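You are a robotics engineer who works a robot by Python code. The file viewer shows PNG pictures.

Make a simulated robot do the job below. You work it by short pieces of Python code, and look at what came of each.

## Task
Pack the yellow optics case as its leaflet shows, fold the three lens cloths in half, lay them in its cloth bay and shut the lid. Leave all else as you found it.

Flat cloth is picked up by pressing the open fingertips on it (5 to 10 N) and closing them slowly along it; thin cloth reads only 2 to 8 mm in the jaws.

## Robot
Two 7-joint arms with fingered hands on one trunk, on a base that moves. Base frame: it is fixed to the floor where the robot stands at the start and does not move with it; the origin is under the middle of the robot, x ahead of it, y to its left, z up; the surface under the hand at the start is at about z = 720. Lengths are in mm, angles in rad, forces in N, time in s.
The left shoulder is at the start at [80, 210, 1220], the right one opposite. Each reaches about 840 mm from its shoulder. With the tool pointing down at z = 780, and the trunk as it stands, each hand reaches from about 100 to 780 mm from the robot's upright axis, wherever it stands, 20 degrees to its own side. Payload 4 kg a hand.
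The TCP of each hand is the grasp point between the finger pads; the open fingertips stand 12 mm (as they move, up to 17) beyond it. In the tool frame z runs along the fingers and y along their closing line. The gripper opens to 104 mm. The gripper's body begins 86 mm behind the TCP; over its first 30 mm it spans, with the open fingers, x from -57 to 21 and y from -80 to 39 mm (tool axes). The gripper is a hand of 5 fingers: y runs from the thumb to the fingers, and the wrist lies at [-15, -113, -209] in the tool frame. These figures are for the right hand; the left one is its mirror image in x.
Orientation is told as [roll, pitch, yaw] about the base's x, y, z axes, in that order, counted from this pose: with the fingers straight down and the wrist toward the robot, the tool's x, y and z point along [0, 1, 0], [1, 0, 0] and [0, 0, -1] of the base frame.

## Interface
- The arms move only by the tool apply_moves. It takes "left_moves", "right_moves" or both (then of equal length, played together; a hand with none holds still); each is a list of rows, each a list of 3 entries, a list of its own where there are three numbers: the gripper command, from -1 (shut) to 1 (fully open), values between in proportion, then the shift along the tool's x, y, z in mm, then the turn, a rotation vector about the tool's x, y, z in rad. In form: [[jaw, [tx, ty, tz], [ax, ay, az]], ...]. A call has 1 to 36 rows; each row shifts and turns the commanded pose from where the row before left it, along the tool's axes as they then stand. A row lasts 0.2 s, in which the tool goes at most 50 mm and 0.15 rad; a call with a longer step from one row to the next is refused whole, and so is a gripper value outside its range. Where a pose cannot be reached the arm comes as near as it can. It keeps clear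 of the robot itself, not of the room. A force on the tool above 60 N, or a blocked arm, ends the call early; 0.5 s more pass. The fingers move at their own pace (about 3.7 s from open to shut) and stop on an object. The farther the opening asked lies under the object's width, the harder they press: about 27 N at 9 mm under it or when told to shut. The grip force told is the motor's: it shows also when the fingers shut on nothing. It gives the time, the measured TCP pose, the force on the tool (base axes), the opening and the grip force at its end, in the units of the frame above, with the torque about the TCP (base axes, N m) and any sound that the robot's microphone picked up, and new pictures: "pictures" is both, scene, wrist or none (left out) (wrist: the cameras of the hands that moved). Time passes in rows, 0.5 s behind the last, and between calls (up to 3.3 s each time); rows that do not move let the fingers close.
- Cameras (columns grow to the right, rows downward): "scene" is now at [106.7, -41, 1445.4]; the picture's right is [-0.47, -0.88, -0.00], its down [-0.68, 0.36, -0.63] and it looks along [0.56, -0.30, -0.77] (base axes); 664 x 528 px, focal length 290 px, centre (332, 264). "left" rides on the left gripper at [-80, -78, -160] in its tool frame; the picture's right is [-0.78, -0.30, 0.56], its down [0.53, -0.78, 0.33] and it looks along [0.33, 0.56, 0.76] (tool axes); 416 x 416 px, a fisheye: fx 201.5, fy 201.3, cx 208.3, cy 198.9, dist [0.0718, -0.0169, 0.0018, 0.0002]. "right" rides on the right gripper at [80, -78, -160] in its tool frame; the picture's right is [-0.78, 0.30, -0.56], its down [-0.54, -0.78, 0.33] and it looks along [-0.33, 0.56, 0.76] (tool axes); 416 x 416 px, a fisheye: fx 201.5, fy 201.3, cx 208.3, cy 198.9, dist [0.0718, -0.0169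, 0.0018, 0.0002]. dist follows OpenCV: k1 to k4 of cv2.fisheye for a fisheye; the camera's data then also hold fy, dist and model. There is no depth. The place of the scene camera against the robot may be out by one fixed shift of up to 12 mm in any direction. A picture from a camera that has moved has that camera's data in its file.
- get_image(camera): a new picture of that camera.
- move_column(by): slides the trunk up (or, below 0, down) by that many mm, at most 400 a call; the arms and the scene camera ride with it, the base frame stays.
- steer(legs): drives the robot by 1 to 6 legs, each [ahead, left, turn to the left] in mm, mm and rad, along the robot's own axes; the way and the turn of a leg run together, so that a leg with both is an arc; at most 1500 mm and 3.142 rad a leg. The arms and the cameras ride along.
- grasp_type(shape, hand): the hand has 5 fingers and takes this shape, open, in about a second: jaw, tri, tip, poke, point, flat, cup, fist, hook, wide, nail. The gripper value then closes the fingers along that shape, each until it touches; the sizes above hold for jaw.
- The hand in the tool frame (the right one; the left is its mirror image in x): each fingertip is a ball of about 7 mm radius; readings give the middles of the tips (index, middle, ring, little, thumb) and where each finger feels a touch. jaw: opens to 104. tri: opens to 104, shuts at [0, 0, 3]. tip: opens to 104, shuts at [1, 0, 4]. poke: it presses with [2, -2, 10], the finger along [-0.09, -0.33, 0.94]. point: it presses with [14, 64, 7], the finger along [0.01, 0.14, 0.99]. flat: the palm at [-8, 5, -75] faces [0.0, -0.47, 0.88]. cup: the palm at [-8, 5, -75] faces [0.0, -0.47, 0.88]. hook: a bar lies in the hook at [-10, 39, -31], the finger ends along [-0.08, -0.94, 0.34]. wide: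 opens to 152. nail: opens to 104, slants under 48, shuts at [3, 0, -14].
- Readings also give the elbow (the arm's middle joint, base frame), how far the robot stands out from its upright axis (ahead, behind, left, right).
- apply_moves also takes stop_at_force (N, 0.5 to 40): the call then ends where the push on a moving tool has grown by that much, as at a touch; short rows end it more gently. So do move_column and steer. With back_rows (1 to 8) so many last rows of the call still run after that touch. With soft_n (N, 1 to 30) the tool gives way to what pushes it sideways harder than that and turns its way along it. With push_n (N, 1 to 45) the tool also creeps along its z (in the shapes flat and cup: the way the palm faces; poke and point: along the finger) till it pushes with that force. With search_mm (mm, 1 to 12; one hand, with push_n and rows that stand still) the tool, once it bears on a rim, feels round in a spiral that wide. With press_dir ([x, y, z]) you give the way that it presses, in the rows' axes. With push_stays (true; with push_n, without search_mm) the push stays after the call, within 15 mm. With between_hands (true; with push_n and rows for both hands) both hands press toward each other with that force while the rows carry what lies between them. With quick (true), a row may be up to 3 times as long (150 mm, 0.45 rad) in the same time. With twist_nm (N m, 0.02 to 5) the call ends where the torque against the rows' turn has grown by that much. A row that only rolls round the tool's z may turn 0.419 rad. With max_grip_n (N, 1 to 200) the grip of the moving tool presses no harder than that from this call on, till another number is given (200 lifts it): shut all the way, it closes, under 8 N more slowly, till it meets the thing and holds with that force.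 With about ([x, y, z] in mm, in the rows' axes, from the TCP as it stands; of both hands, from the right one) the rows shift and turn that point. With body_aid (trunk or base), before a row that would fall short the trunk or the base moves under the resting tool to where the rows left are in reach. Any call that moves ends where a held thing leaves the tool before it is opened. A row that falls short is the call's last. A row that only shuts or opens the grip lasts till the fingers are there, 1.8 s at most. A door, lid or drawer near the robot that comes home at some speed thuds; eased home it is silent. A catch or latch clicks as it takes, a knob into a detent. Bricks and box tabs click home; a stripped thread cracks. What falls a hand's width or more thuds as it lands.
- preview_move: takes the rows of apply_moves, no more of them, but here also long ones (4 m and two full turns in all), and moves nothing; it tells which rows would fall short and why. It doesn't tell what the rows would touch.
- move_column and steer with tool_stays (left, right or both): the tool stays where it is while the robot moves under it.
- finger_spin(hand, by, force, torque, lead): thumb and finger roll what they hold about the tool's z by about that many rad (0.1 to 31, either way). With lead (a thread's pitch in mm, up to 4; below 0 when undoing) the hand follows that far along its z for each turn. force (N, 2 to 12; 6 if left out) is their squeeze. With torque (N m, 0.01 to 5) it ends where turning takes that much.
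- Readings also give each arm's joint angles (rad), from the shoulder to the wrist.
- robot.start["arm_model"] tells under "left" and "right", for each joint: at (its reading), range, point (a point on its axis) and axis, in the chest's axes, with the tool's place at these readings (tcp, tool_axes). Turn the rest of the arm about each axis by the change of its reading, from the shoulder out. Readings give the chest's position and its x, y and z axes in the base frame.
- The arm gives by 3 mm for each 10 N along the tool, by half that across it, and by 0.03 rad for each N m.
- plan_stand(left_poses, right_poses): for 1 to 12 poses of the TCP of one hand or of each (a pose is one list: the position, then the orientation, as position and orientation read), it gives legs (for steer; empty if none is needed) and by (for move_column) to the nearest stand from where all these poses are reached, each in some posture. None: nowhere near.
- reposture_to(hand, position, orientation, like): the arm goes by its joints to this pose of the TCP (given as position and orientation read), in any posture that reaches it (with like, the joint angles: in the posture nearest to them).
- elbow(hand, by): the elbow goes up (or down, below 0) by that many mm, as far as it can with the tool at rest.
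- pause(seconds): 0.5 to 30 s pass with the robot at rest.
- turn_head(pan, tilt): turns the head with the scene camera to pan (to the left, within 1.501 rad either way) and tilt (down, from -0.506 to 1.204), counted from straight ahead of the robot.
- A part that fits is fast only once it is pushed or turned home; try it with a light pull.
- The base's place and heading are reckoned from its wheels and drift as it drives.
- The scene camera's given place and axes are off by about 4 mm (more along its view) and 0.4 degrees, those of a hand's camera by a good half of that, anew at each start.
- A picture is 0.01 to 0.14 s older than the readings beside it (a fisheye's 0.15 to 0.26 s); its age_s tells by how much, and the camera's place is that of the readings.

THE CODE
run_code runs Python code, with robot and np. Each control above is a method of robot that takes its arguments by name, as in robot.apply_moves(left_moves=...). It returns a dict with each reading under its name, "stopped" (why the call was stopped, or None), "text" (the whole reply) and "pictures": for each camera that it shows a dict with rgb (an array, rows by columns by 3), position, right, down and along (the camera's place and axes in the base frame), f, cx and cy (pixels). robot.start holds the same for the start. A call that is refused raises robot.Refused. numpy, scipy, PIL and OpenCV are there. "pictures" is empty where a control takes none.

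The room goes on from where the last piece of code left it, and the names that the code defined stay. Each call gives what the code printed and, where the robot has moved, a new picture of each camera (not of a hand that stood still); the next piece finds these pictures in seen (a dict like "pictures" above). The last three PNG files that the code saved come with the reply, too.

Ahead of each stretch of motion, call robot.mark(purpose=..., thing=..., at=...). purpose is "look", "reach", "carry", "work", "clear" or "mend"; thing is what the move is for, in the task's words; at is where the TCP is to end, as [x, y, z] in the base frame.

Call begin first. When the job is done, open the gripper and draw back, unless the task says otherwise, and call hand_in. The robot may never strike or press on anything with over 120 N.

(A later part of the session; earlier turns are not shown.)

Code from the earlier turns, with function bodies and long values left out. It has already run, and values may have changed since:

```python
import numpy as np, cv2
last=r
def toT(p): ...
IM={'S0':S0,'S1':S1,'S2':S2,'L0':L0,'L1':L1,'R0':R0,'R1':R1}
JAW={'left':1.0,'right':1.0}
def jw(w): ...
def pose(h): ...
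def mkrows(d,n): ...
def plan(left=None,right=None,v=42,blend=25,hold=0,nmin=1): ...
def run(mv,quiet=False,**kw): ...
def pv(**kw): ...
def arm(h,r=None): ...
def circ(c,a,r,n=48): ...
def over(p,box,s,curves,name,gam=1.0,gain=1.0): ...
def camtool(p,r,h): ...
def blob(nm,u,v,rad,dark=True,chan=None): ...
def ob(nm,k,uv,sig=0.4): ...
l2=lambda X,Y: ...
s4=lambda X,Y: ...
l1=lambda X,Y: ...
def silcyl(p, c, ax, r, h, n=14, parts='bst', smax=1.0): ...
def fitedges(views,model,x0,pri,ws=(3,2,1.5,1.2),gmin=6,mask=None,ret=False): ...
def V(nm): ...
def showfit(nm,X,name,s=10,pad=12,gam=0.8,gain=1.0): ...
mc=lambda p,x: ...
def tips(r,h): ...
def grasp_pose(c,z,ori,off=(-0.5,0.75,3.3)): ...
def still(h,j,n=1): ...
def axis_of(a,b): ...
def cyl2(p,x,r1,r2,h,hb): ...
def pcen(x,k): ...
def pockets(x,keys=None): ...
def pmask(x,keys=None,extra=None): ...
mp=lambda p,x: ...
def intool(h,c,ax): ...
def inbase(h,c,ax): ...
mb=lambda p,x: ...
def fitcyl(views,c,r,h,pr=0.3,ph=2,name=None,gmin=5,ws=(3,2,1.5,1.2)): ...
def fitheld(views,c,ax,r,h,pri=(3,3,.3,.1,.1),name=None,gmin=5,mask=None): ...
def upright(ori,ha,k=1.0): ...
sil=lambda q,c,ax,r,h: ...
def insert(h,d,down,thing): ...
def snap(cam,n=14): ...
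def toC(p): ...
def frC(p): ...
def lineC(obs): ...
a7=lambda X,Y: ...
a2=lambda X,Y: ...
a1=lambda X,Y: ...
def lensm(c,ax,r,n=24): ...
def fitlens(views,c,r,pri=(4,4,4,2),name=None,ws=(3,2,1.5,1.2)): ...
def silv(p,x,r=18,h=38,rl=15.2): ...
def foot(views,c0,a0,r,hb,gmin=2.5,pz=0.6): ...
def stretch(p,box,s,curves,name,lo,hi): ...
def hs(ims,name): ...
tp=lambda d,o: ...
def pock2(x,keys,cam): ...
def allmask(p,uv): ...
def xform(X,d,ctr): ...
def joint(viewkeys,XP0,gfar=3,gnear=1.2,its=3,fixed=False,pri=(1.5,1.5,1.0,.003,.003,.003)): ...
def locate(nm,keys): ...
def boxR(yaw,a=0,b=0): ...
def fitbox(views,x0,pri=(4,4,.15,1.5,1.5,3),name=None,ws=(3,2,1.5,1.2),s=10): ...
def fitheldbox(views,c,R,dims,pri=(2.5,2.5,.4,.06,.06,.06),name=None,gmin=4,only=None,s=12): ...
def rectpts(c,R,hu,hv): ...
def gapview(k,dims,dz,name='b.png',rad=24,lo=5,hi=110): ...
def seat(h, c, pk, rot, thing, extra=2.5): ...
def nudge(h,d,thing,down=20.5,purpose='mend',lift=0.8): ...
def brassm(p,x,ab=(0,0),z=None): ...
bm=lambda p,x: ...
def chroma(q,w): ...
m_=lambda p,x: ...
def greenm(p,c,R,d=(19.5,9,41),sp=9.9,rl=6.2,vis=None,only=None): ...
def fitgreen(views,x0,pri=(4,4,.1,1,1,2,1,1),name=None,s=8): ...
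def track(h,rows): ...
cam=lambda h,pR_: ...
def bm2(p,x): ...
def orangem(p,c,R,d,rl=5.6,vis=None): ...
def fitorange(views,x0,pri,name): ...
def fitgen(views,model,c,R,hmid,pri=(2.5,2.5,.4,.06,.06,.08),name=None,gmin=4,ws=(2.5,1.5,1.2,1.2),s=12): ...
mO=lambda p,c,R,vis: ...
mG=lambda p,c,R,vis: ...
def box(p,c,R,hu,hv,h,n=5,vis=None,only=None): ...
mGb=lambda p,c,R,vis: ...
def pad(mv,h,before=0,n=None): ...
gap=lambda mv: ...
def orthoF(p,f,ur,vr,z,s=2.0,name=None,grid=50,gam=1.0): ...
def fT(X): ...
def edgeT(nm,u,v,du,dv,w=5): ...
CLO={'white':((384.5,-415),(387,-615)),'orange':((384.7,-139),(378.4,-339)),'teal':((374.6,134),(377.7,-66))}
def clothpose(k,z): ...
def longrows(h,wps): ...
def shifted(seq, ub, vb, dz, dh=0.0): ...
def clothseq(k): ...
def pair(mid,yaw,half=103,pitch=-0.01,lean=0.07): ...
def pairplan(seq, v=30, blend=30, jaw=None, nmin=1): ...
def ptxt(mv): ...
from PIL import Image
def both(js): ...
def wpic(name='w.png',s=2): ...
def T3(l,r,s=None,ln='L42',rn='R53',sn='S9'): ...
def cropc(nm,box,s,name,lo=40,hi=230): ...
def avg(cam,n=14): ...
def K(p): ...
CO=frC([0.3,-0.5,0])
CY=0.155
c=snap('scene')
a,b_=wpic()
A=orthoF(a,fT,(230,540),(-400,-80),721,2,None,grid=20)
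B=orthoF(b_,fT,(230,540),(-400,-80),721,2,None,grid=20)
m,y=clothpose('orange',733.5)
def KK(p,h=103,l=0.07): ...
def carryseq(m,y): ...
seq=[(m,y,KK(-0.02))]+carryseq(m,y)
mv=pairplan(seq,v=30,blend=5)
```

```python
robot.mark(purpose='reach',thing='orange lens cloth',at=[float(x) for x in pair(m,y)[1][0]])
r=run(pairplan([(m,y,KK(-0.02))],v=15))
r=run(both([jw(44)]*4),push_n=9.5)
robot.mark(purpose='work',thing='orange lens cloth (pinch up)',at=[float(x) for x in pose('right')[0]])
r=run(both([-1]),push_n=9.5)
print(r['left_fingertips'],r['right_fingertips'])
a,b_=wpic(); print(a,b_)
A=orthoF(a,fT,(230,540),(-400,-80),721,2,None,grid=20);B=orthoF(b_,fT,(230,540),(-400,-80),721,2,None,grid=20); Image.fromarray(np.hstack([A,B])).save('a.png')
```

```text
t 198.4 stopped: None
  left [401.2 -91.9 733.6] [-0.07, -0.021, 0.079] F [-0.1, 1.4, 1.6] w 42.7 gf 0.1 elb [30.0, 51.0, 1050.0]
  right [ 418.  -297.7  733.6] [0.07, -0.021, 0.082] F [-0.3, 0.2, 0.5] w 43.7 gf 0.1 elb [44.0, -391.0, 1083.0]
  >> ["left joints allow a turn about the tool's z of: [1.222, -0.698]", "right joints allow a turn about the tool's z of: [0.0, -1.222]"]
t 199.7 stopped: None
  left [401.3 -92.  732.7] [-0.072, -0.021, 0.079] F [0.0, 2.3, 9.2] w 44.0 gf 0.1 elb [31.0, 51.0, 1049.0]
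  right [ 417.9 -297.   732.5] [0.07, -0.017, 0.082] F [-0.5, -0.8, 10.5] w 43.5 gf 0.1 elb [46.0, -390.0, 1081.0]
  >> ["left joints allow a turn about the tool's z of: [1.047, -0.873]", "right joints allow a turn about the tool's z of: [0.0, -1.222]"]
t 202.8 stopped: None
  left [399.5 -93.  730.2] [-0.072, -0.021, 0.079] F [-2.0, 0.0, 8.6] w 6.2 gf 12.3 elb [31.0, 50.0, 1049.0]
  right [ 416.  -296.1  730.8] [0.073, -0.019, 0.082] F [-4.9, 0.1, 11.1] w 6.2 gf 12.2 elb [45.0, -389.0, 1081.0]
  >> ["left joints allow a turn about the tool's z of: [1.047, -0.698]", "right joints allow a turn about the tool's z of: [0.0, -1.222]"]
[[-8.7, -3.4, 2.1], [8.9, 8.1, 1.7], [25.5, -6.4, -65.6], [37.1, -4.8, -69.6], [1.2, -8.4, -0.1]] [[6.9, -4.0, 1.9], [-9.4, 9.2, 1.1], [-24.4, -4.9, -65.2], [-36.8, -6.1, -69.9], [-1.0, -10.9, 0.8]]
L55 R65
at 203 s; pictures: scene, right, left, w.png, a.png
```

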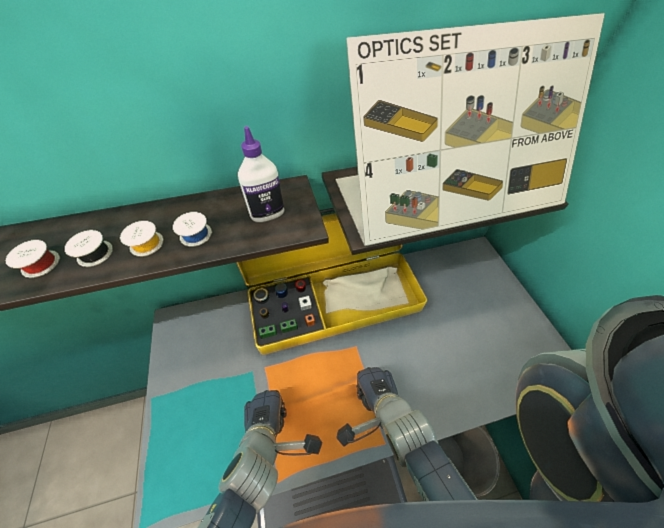

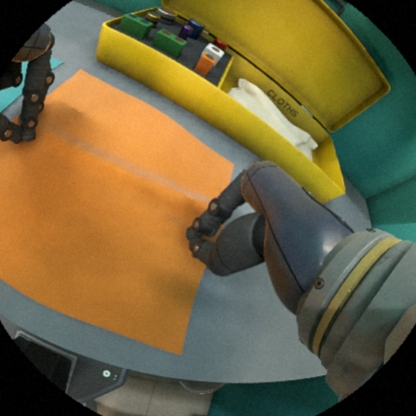

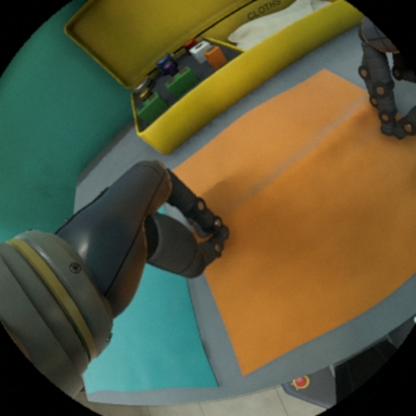

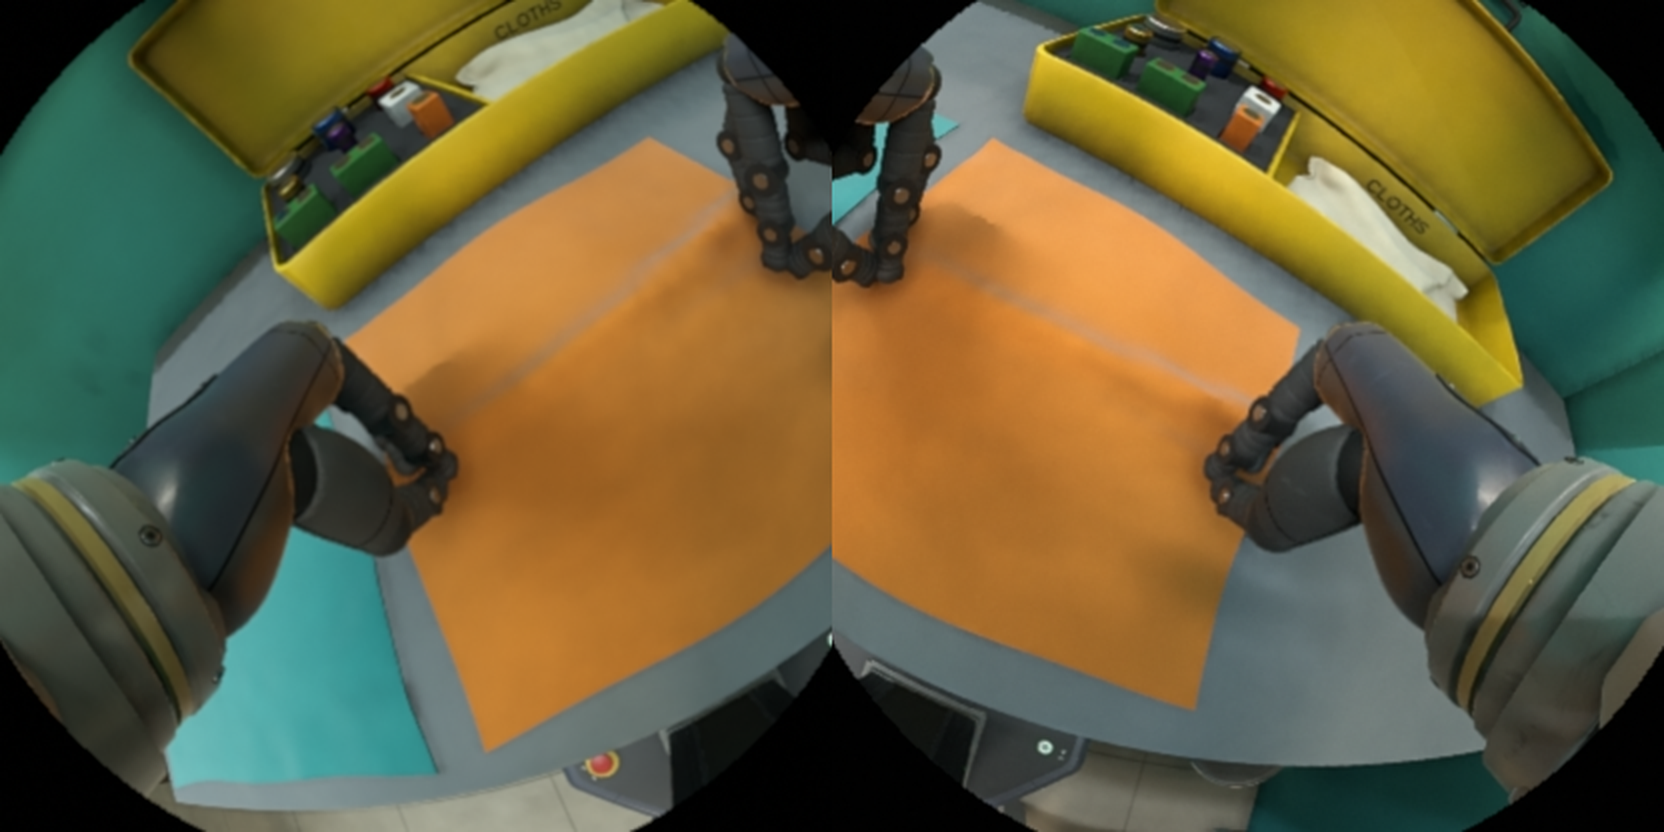

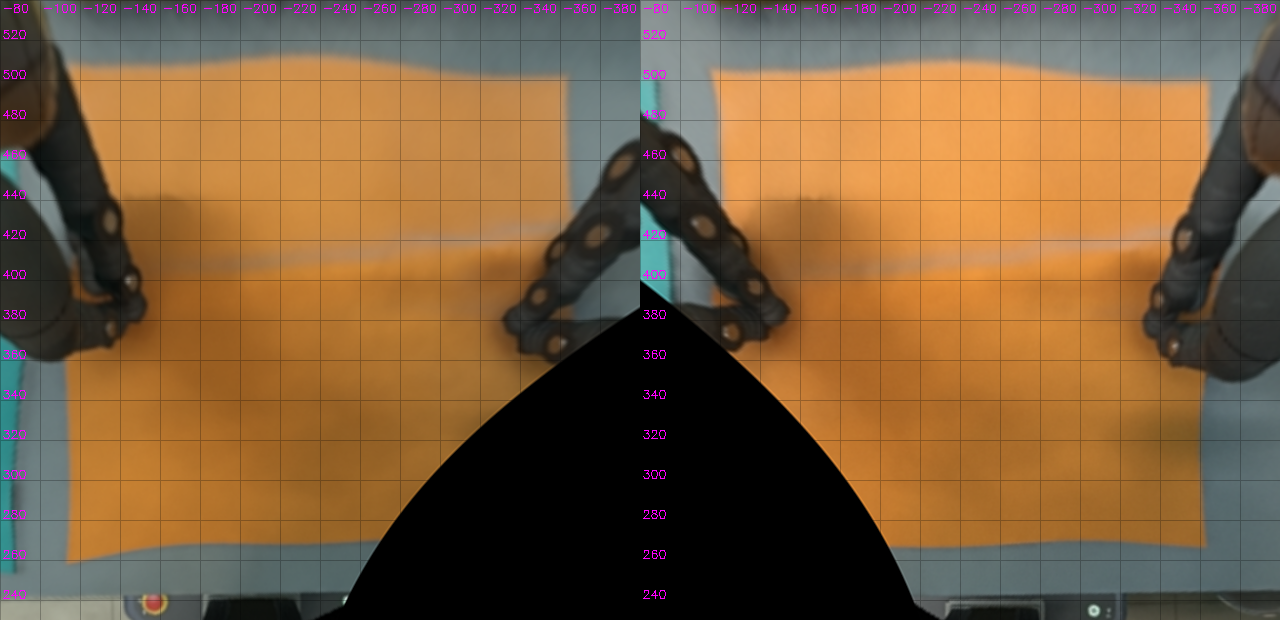

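```python
JAW['left']=JAW['right']=-1
pl,ol=pose('left'); pr,orr=pose('right')
CLO['orange']=[(385,-140),(389,-340)]
m,y=clothpose('orange',734); print(m,y)
robot.mark(purpose='mend',thing='orange lens cloth (pinch missed)',at=[float(x) for x in pair(m,y)[1][0]])
(Lp,Lo),(Rp,Ro)=pair(m+[0,0,5],y,**KK(-0.015,104,0.055))
(Lp2,_),(Rp2,_)=pair(m,y,**KK(-0.015,104,0.055))
mv=plan(left=[(pl+[0,0,8],ol,-1),(Lp,Lo,-1)],right=[(pr+[0,0,8],orr,-1),(Rp,Ro,-1)],v=4,blend=3)
n=len(mv['left_moves'])
for h in mv:
    for i,row in enumerate(mv[h]): row[0]=jw(46) if i>=1 else -1
print(n,gap(mv),ptxt(mv))
r=run(mv,max_grip_n=200)
```

```text
[ 412.76 -192.36  734.  ] 0.13899733397315073
10 65.83306701064586 every row is in reach
t 205.1 stopped: None
  left [399.6 -89.2 735.6] [-0.052, -0.016, 0.136] F [-0.5, 0.4, 0.5] w 47.0 gf 0.0 elb [27.0, 40.0, 1051.0]
  right [ 428.9 -295.6  734.9] [0.052, -0.016, 0.14] F [-0.8, -0.5, -0.8] w 45.9 gf 0.1 elb [54.0, -403.0, 1072.0]
  >> ["left joints allow a turn about the tool's z of: [1.222, -0.698]", "right joints allow a turn about the tool's z of: [0.175, -1.222]"]
at 205 s; pictures: scene, right, left
```

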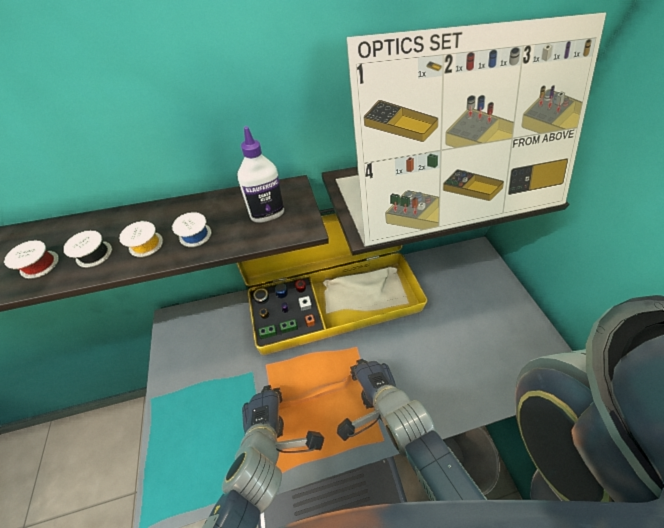

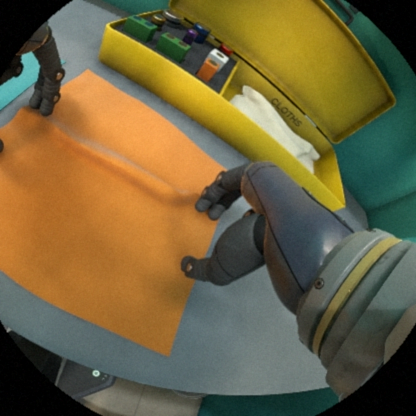

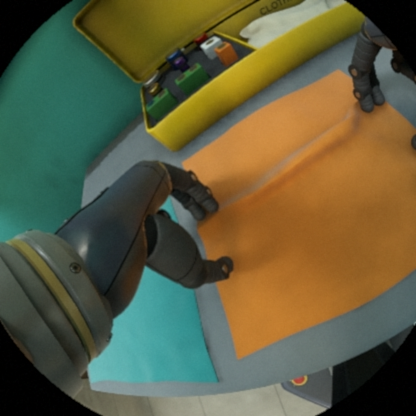

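```python
a,b_=wpic(); print(a,b_,toT(pose('left')[0]),toT(pose('right')[0]))
A=orthoF(a,fT,(230,540),(-400,-80),721,3,'a.png',grid=20);B=orthoF(b_,fT,(230,540),(-400,-80),721,3,'b.png',grid=20)
```

```text
L56 R66 [ 386.18 -136.01  735.6 ] [ 390.77 -344.43  734.9 ]
at 205 s; pictures: w.png, a.png, b.png
```

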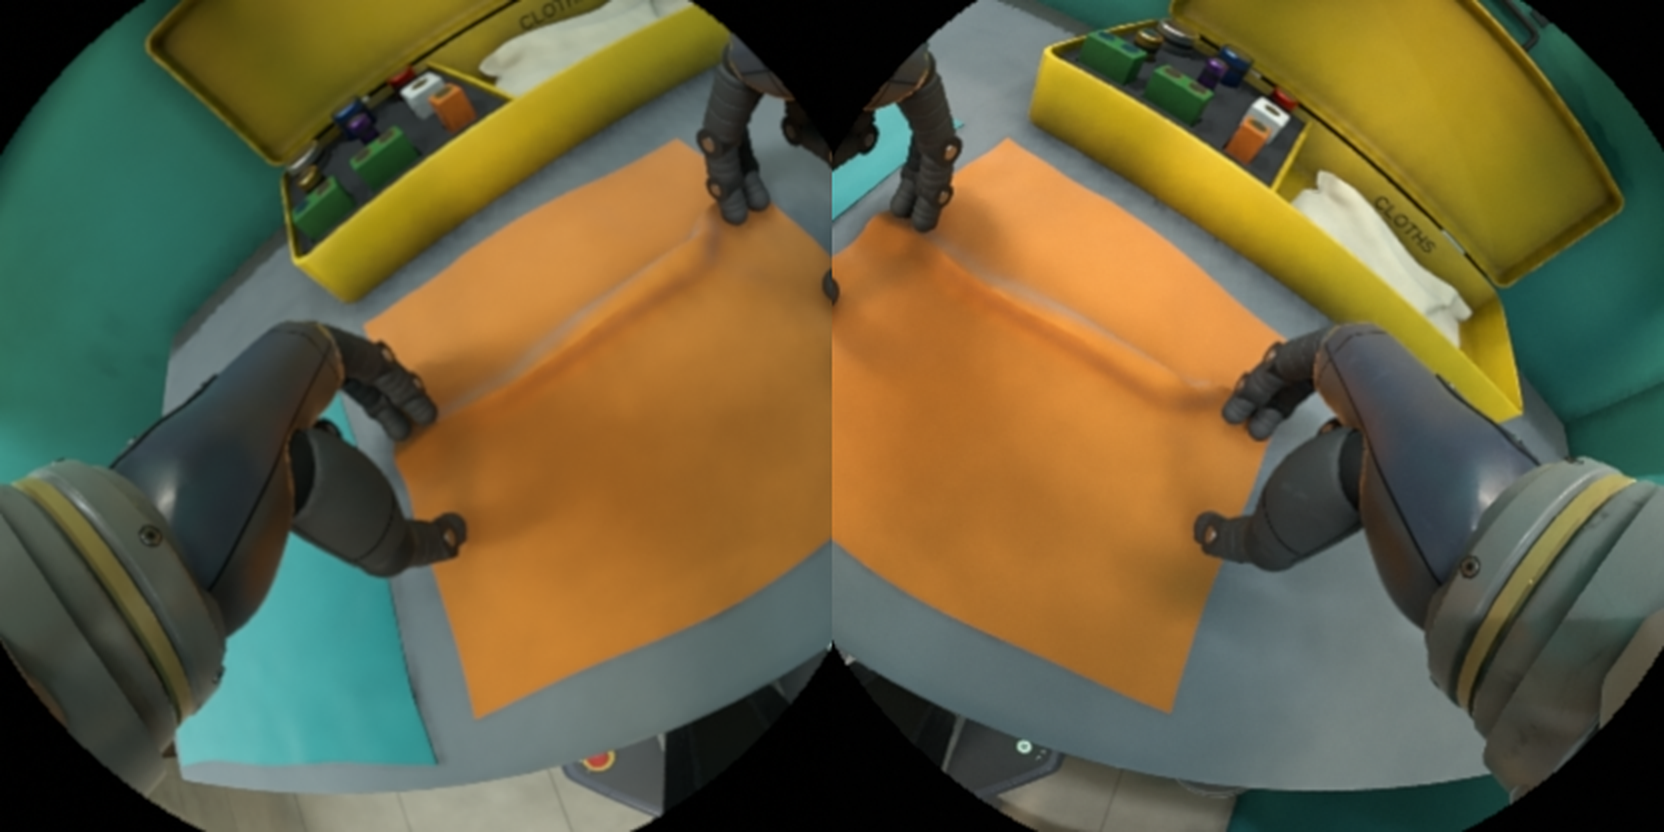

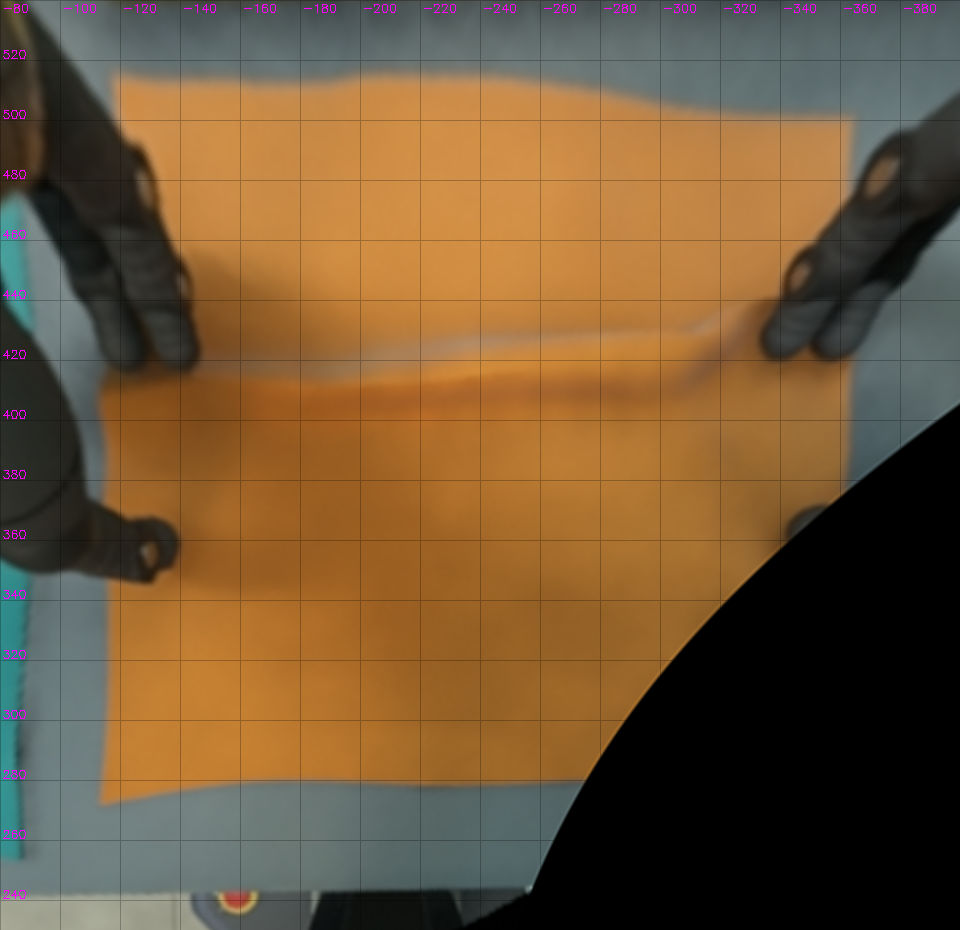

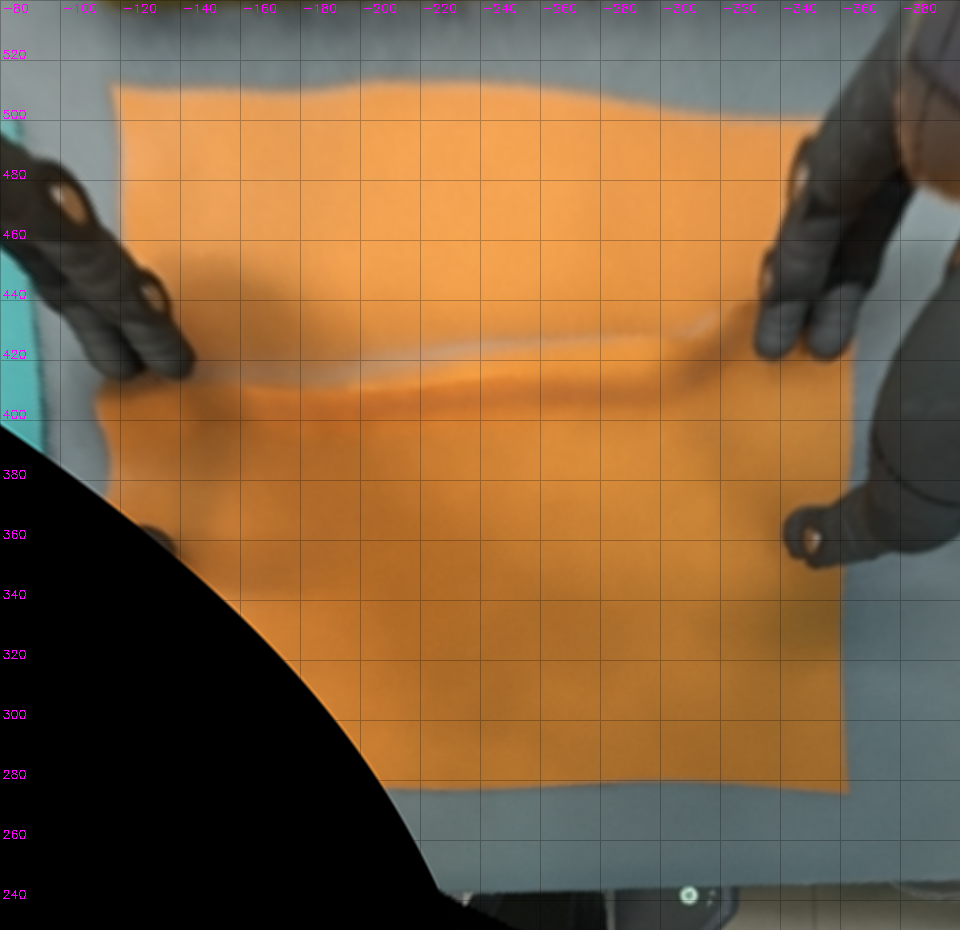

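```python
pl,ol=pose('left'); pr,orr=pose('right')
Lp=fT([394,-136,733.5]); Rp=fT([399,-344,733.5]); Lo=(-0.055,-0.012,0.14); Ro=(0.055,-0.012,0.14)
robot.mark(purpose='reach',thing='orange lens cloth',at=[float(x) for x in Rp])
mv=plan(left=[(0.5*(pl+Lp)+[0,0,7],Lo,jw(46)),(Lp,Lo,jw(46))],right=[(0.5*(pr+Rp)+[0,0,7],Ro,jw(46)),(Rp,Ro,jw(46))],v=6,blend=3)
print(len(mv['left_moves']),gap(mv))
r=run(mv)
r=run(both([jw(46)]*4),push_n=8)
print(r['left_fingertips'],r['right_fingertips'])
robot.mark(purpose='work',thing='orange lens cloth (pinch up)',at=[float(x) for x in pose('right')[0]])
r=run(both([-1]),push_n=8)
print(r['left_fingertips'],r['right_fingertips'])
a,b_=wpic(); print(a,b_)
A=orthoF(a,fT,(230,540),(-400,-80),721,2,None,grid=20);B=orthoF(b_,fT,(230,540),(-400,-80),721,2,None,grid=20); Image.fromarray(np.hstack([A,B])).save('a.png')
```

```text
4 65.79001786732245
t 207.0 stopped: None
  left [407.4 -88.3 733.9] [-0.058, -0.009, 0.141] F [-0.6, 0.8, 0.8] w 47.2 gf 0.1 elb [34.0, 40.0, 1046.0]
  right [ 436.6 -294.7  733.5] [0.054, -0.009, 0.14] F [-0.2, -1.4, 3.5] w 45.9 gf 0.1 elb [61.0, -404.0, 1065.0]
  >> ["left joints allow a turn about the tool's z of: [1.222, -0.873]", "right joints allow a turn about the tool's z of: [0.175, -1.047]"]
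t 208.0 stopped: None
  left [408.2 -87.8 732.6] [-0.056, -0.012, 0.143] F [-1.8, 3.3, 9.8] w 46.9 gf 0.1 elb [34.0, 39.0, 1045.0]
  right [ 436.7 -294.9  733. ] [0.052, -0.016, 0.138] F [0.3, -2.7, 7.1] w 45.6 gf 0.0 elb [61.0, -403.0, 1066.0]
  >> ["left joints allow a turn about the tool's z of: [1.222, -0.873]", "right joints allow a turn about the tool's z of: [0.175, -1.047]"]
[[-9.2, 30.3, 3.5], [8.5, 29.6, 4.0], [25.1, -7.1, -55.6], [36.7, -8.6, -62.1], [0.7, -32.3, 3.2]] [[8.4, 29.8, 3.4], [-8.3, 29.4, 4.2], [-24.9, -7.7, -54.4], [-35.8, -8.4, -62.1], [-0.5, -30.5, 3.0]]
t 211.3 stopped: None
  left [407.8 -88.6 731. ] [-0.059, -0.012, 0.141] F [-2.1, 4.0, 9.2] w 2.2 gf 26.7 elb [35.0, 39.0, 1045.0]
  right [ 436.9 -293.5  731.1] [0.054, -0.012, 0.138] F [-0.1, -0.8, 7.2] w 2.1 gf 27.3 elb [62.0, -403.0, 1064.0]
  >> ["left joints allow a turn about the tool's z of: [1.222, -0.873]", "right joints allow a turn about the tool's z of: [0.0, -1.047]"]
[[-9.2, 1.0, 3.9], [9.7, 0.6, -2.8], [24.6, -6.5, -65.1], [37.0, -5.8, -70.9], [-0.8, -8.5, 0.5]] [[7.1, -6.2, 0.2], [-10.1, 15.3, 2.3], [-25.1, -5.6, -65.0], [-36.7, -5.8, -69.4], [-2.7, 3.0, -1.8]]
L57 R67
at 212 s; pictures: scene, right, left, w.png, a.png
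```

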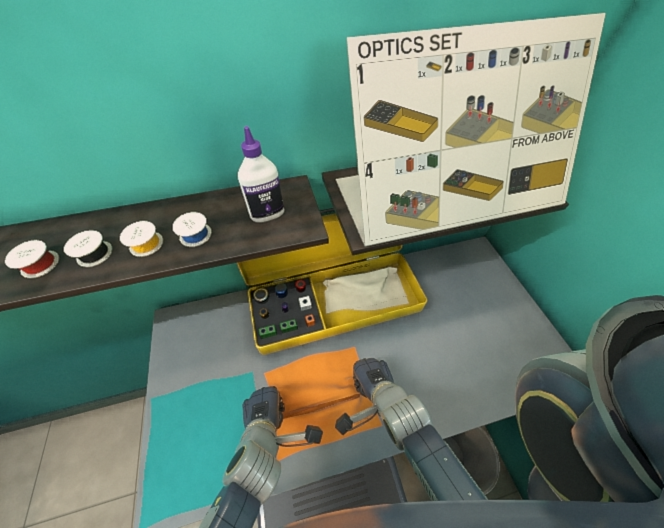

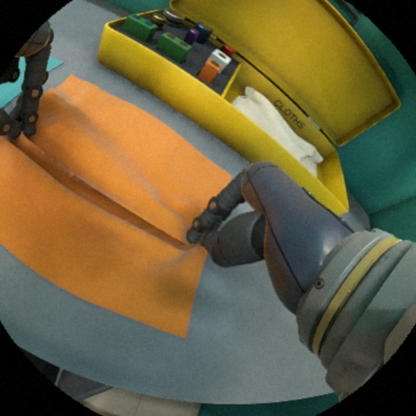

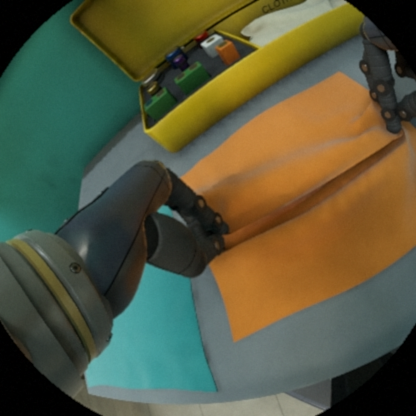

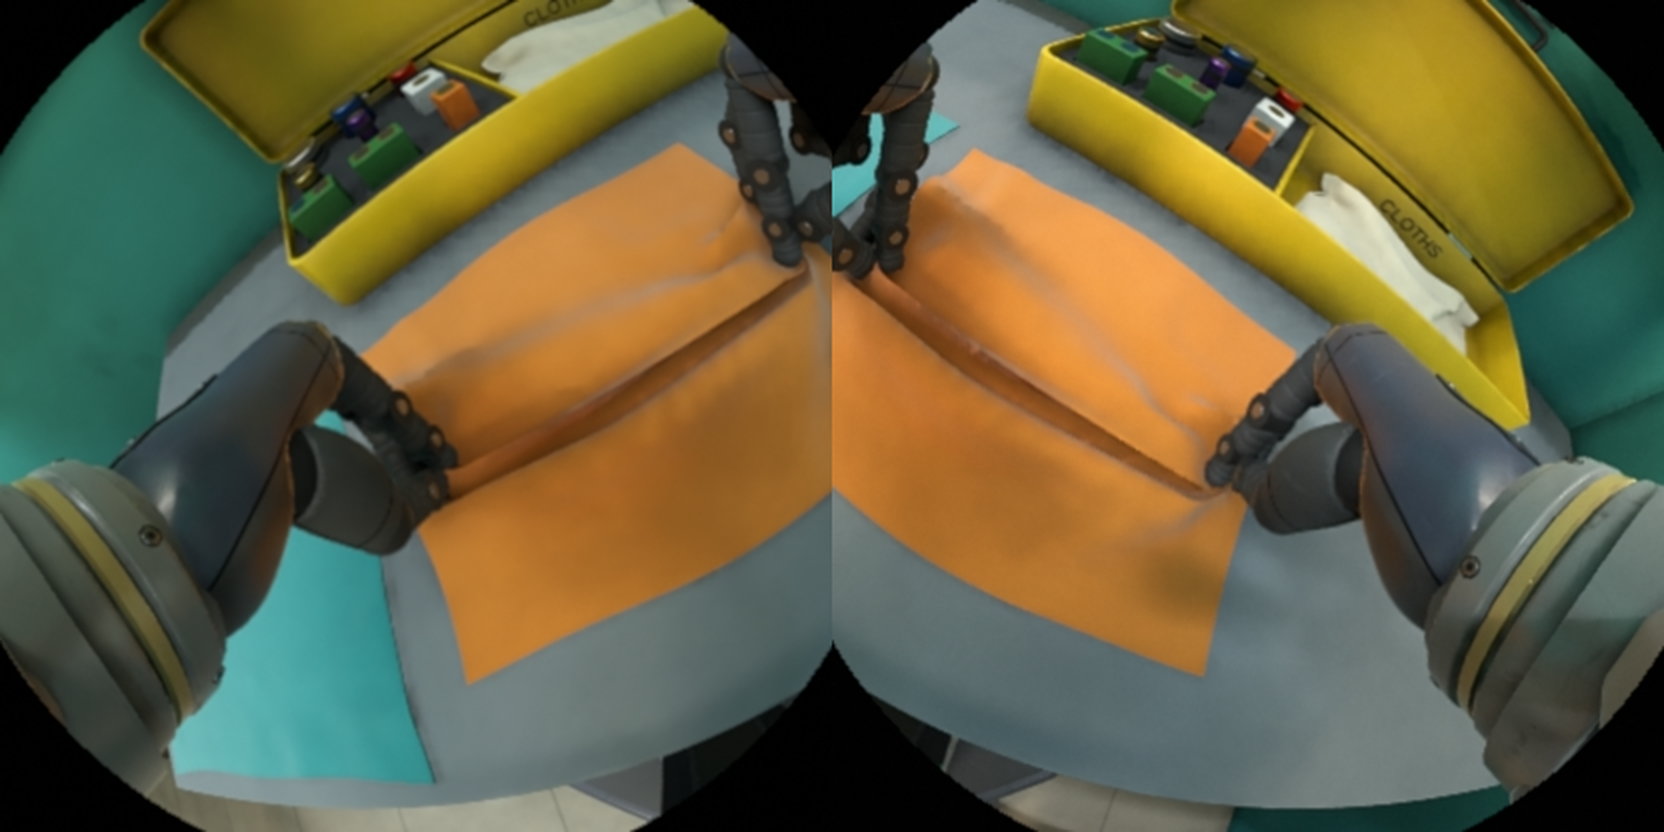

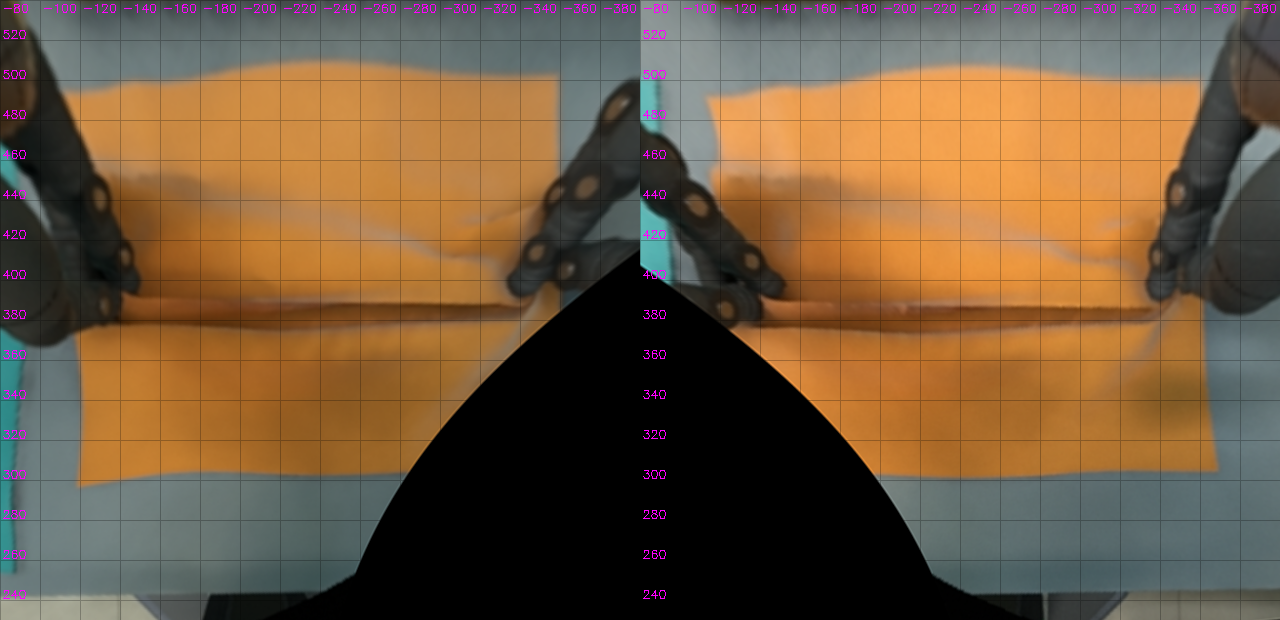

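```python
pl,ol=pose('left'); pr,orr=pose('right')
robot.mark(purpose='work',thing='orange lens cloth (fold in half)',at=[float(x) for x in pr+[0,0,25]])
d=(pl-pr)/np.linalg.norm(pl-pr)
mv=plan(left=[(pl+[0,0,28]-1.5*d,(-0.07,-0.015,0.14),-1)],right=[(pr+[0,0,28]+1.5*d,(0.07,-0.015,0.14),-1)],v=8)
print(len(mv['left_moves']),gap(mv))
r=run(mv,max_grip_n=12)
print(r['left_fingertips'],r['right_fingertips'])
a,b_=wpic(); print(a,b_)
Image.fromarray(np.hstack([cv2.resize(IM[a]['rgb'][80:200,296:416],None,fx=6,fy=6,interpolation=cv2.INTER_CUBIC),cv2.resize(IM[b_]['rgb'][170:290,140:260],None,fx=6,fy=6,interpolation=cv2.INTER_CUBIC)])).save('a.png')
```

```text
6 65.1632218201213
t 213.2 stopped: None
  left [407.6 -89.7 756.3] [-0.065, -0.007, 0.141] F [0.2, 1.1, -0.3] w 1.3 gf 11.5 elb [29.0, 44.0, 1050.0]
  right [ 435.8 -293.1  755.6] [0.071, -0.011, 0.138] F [2.0, -0.6, -1.6] w 2.4 gf 12.5 elb [55.0, -410.0, 1072.0]
  >> ["left joints allow a turn about the tool's z of: [1.222, -0.873]", "right joints allow a turn about the tool's z of: [0.175, -1.222]"]
[[-8.7, -0.4, 2.6], [9.1, 4.2, 1.0], [25.2, -4.0, -66.0], [37.0, -5.8, -70.9], [3.4, -7.3, 1.0]] [[7.0, -7.1, 1.1], [-8.9, 14.7, 3.1], [-25.4, -4.4, -64.9], [-36.7, -5.8, -69.4], [-4.2, 1.4, -0.6]]
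L58 R68
at 214 s; pictures: scene, right, left, w.png, a.png
```

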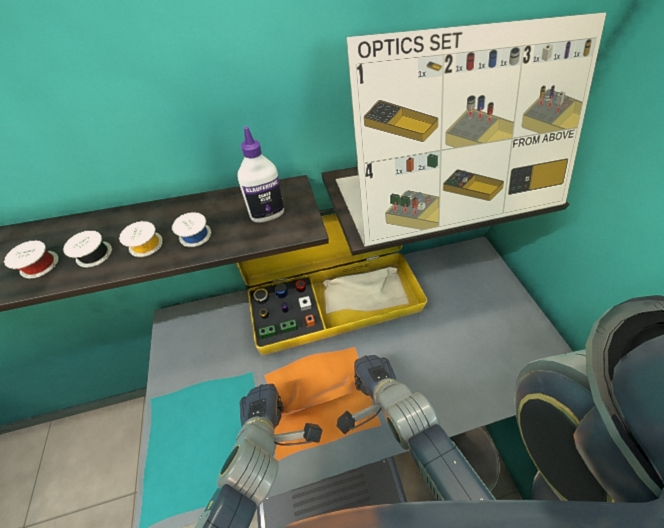

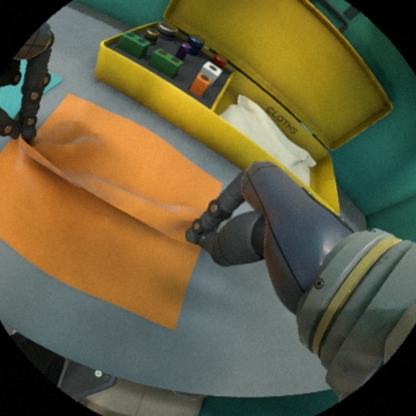

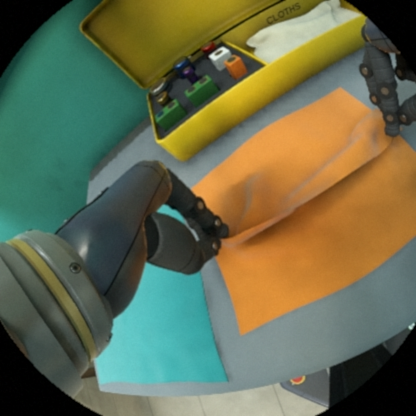

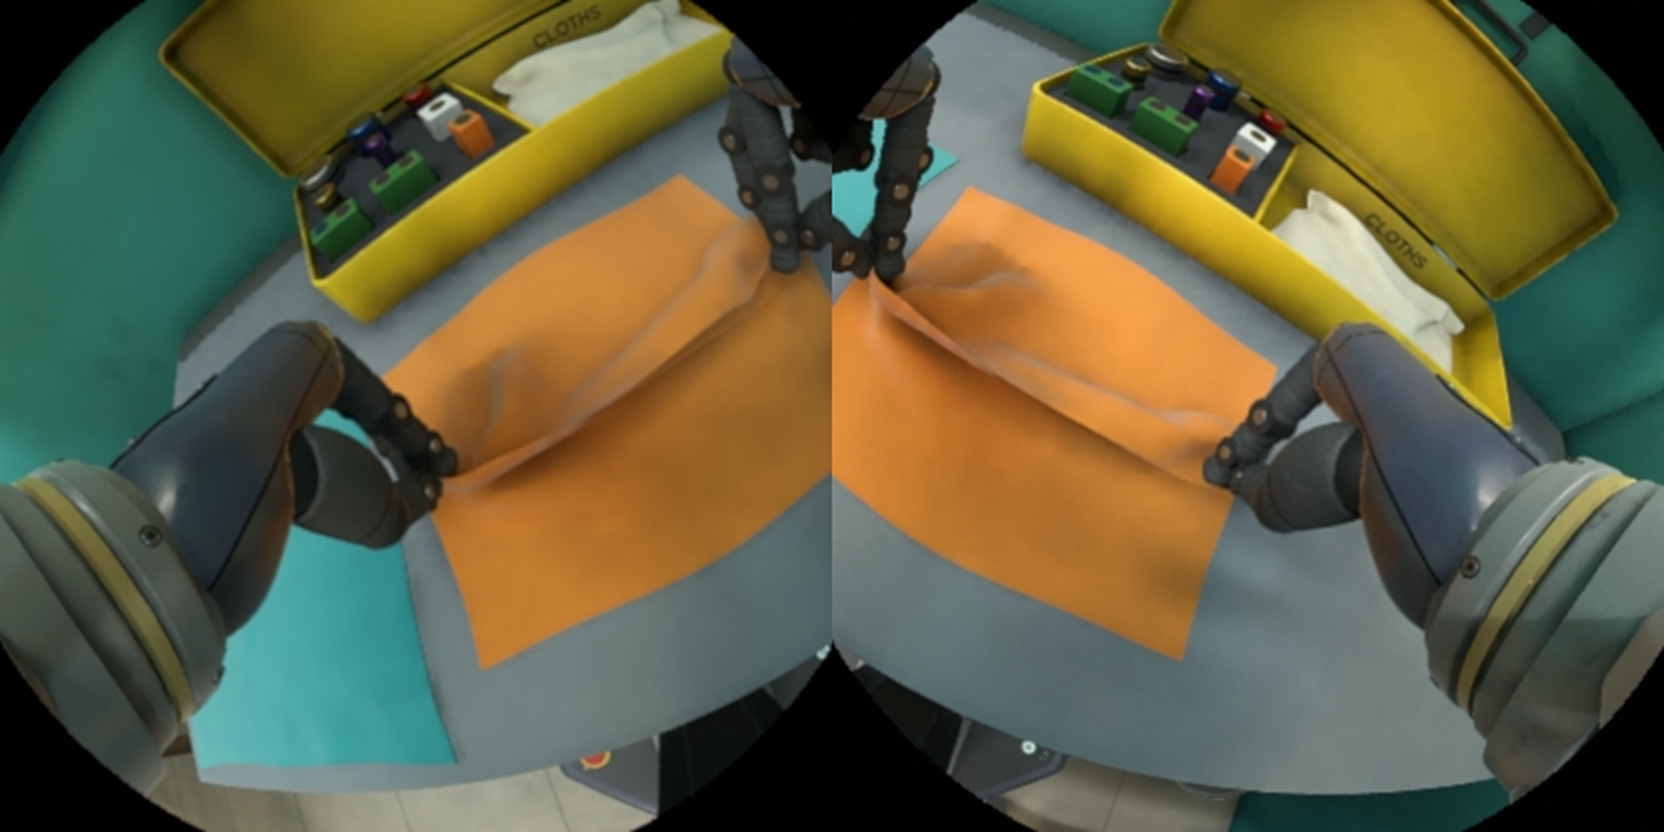

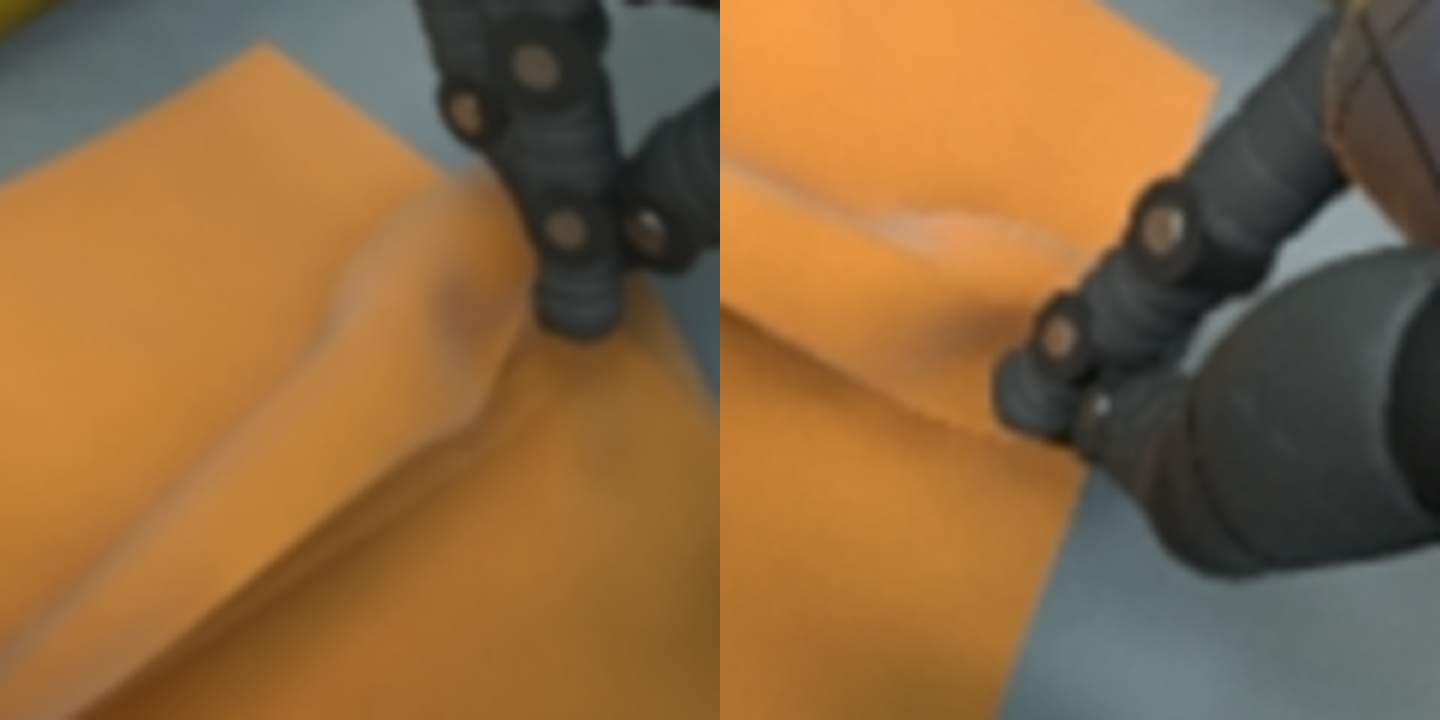

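```python
print(toT(pose('left')[0]),toT(pose('right')[0]),toT(V('L58')['position']),toT(V('R68')['position']))
def orthoE(nm,f,ur,vr,z,s,name,grid=20):
    im=orthoF(nm,f,ur,vr,z,s,None,grid=0).astype(np.float32)
    bl=cv2.GaussianBlur(im,(0,0),8*s); im=np.clip(im+2.0*(im-bl),0,255).astype(np.uint8)
    for u in range(int(np.ceil(ur[0]/grid))*grid,int(ur[1])+1,grid):
        y=int(round((ur[1]-u)*s)); cv2.line(im,(0,y),(14,y),(0,0,0),1); cv2.putText(im,str(u),(2,y-2),0,0.4,(255,0,255),1)
        for v in range(int(np.ceil(vr[0]/grid))*grid,int(vr[1])+1,grid): cv2.circle(im,(int(round((vr[1]-v)*s)),y),1,(0,0,0),-1)
    for v in range(int(np.ceil(vr[0]/grid))*grid,int(vr[1])+1,grid): cv2.putText(im,str(v),(int((vr[1]-v)*s)+2,12),0,0.4,(255,0,255),1)
    if name: Image.fromarray(im).save(name)
    return im
orthoE('L58',fT,(280,520),(-390,-100),721,3.6,'a.png');orthoE('R68',fT,(280,520),(-390,-100),721,3.6,'b.png');
```

```text
[ 394.07 -137.46  756.3 ] [ 397.92 -342.77  755.6 ] [ 316.64 -207.22  918.18] [ 315.84 -278.    921.83]
at 214 s; pictures: a.png, b.png
```

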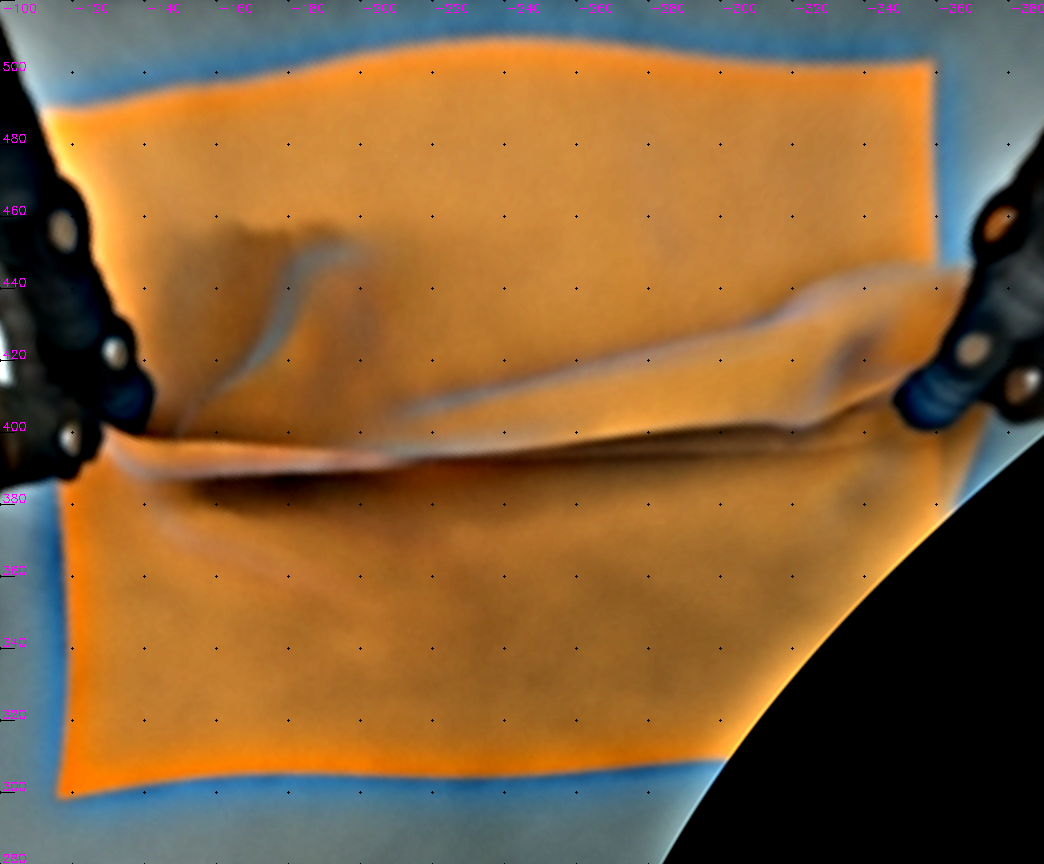

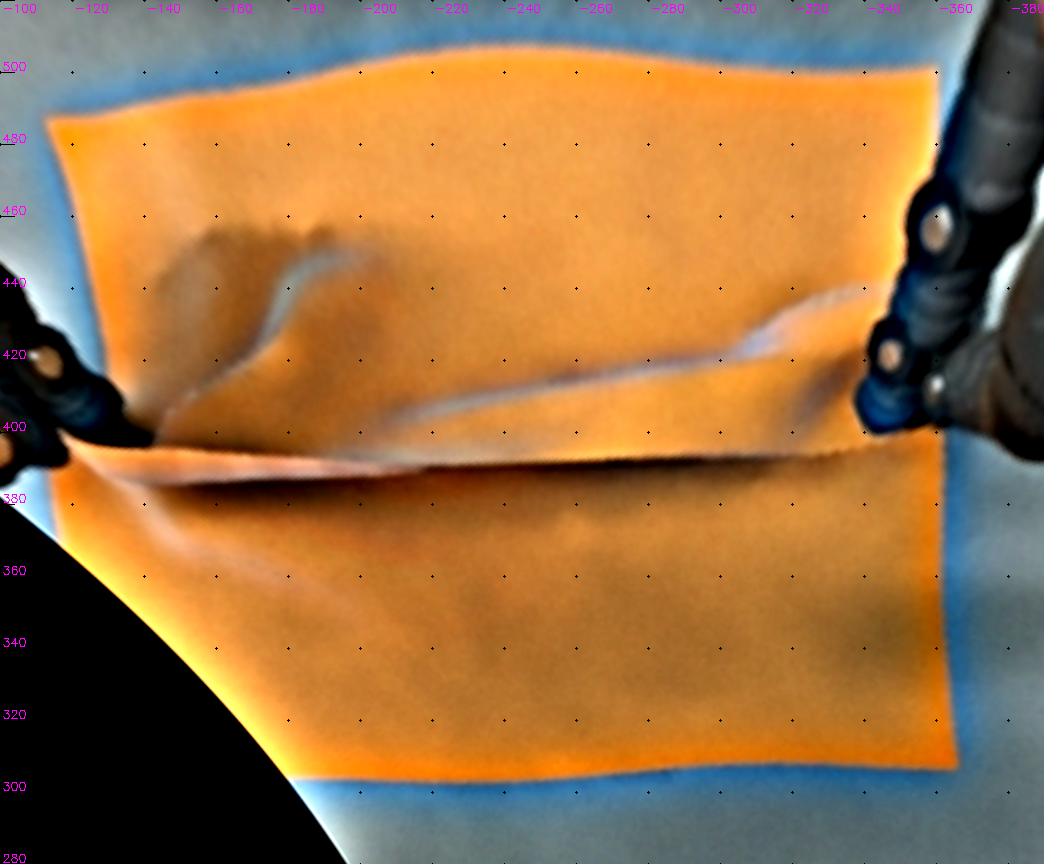

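```python
a,b_=wpic(); c=snap('scene'); print(a,b_,c)
orthoE(a,fT,(330,470),(-390,-240),721,5,'a.png',10);orthoE(b_,fT,(330,470),(-390,-240),721,5,'b.png',10);orthoE(c,fT,(330,470),(-390,-240),721,5,'c.png',10);print(toT(V(c)['position']))
```

```text
L59 R69 S12
[ 249.05 -233.17 1494.47]
at 214 s; pictures: a.png, b.png, c.png
```

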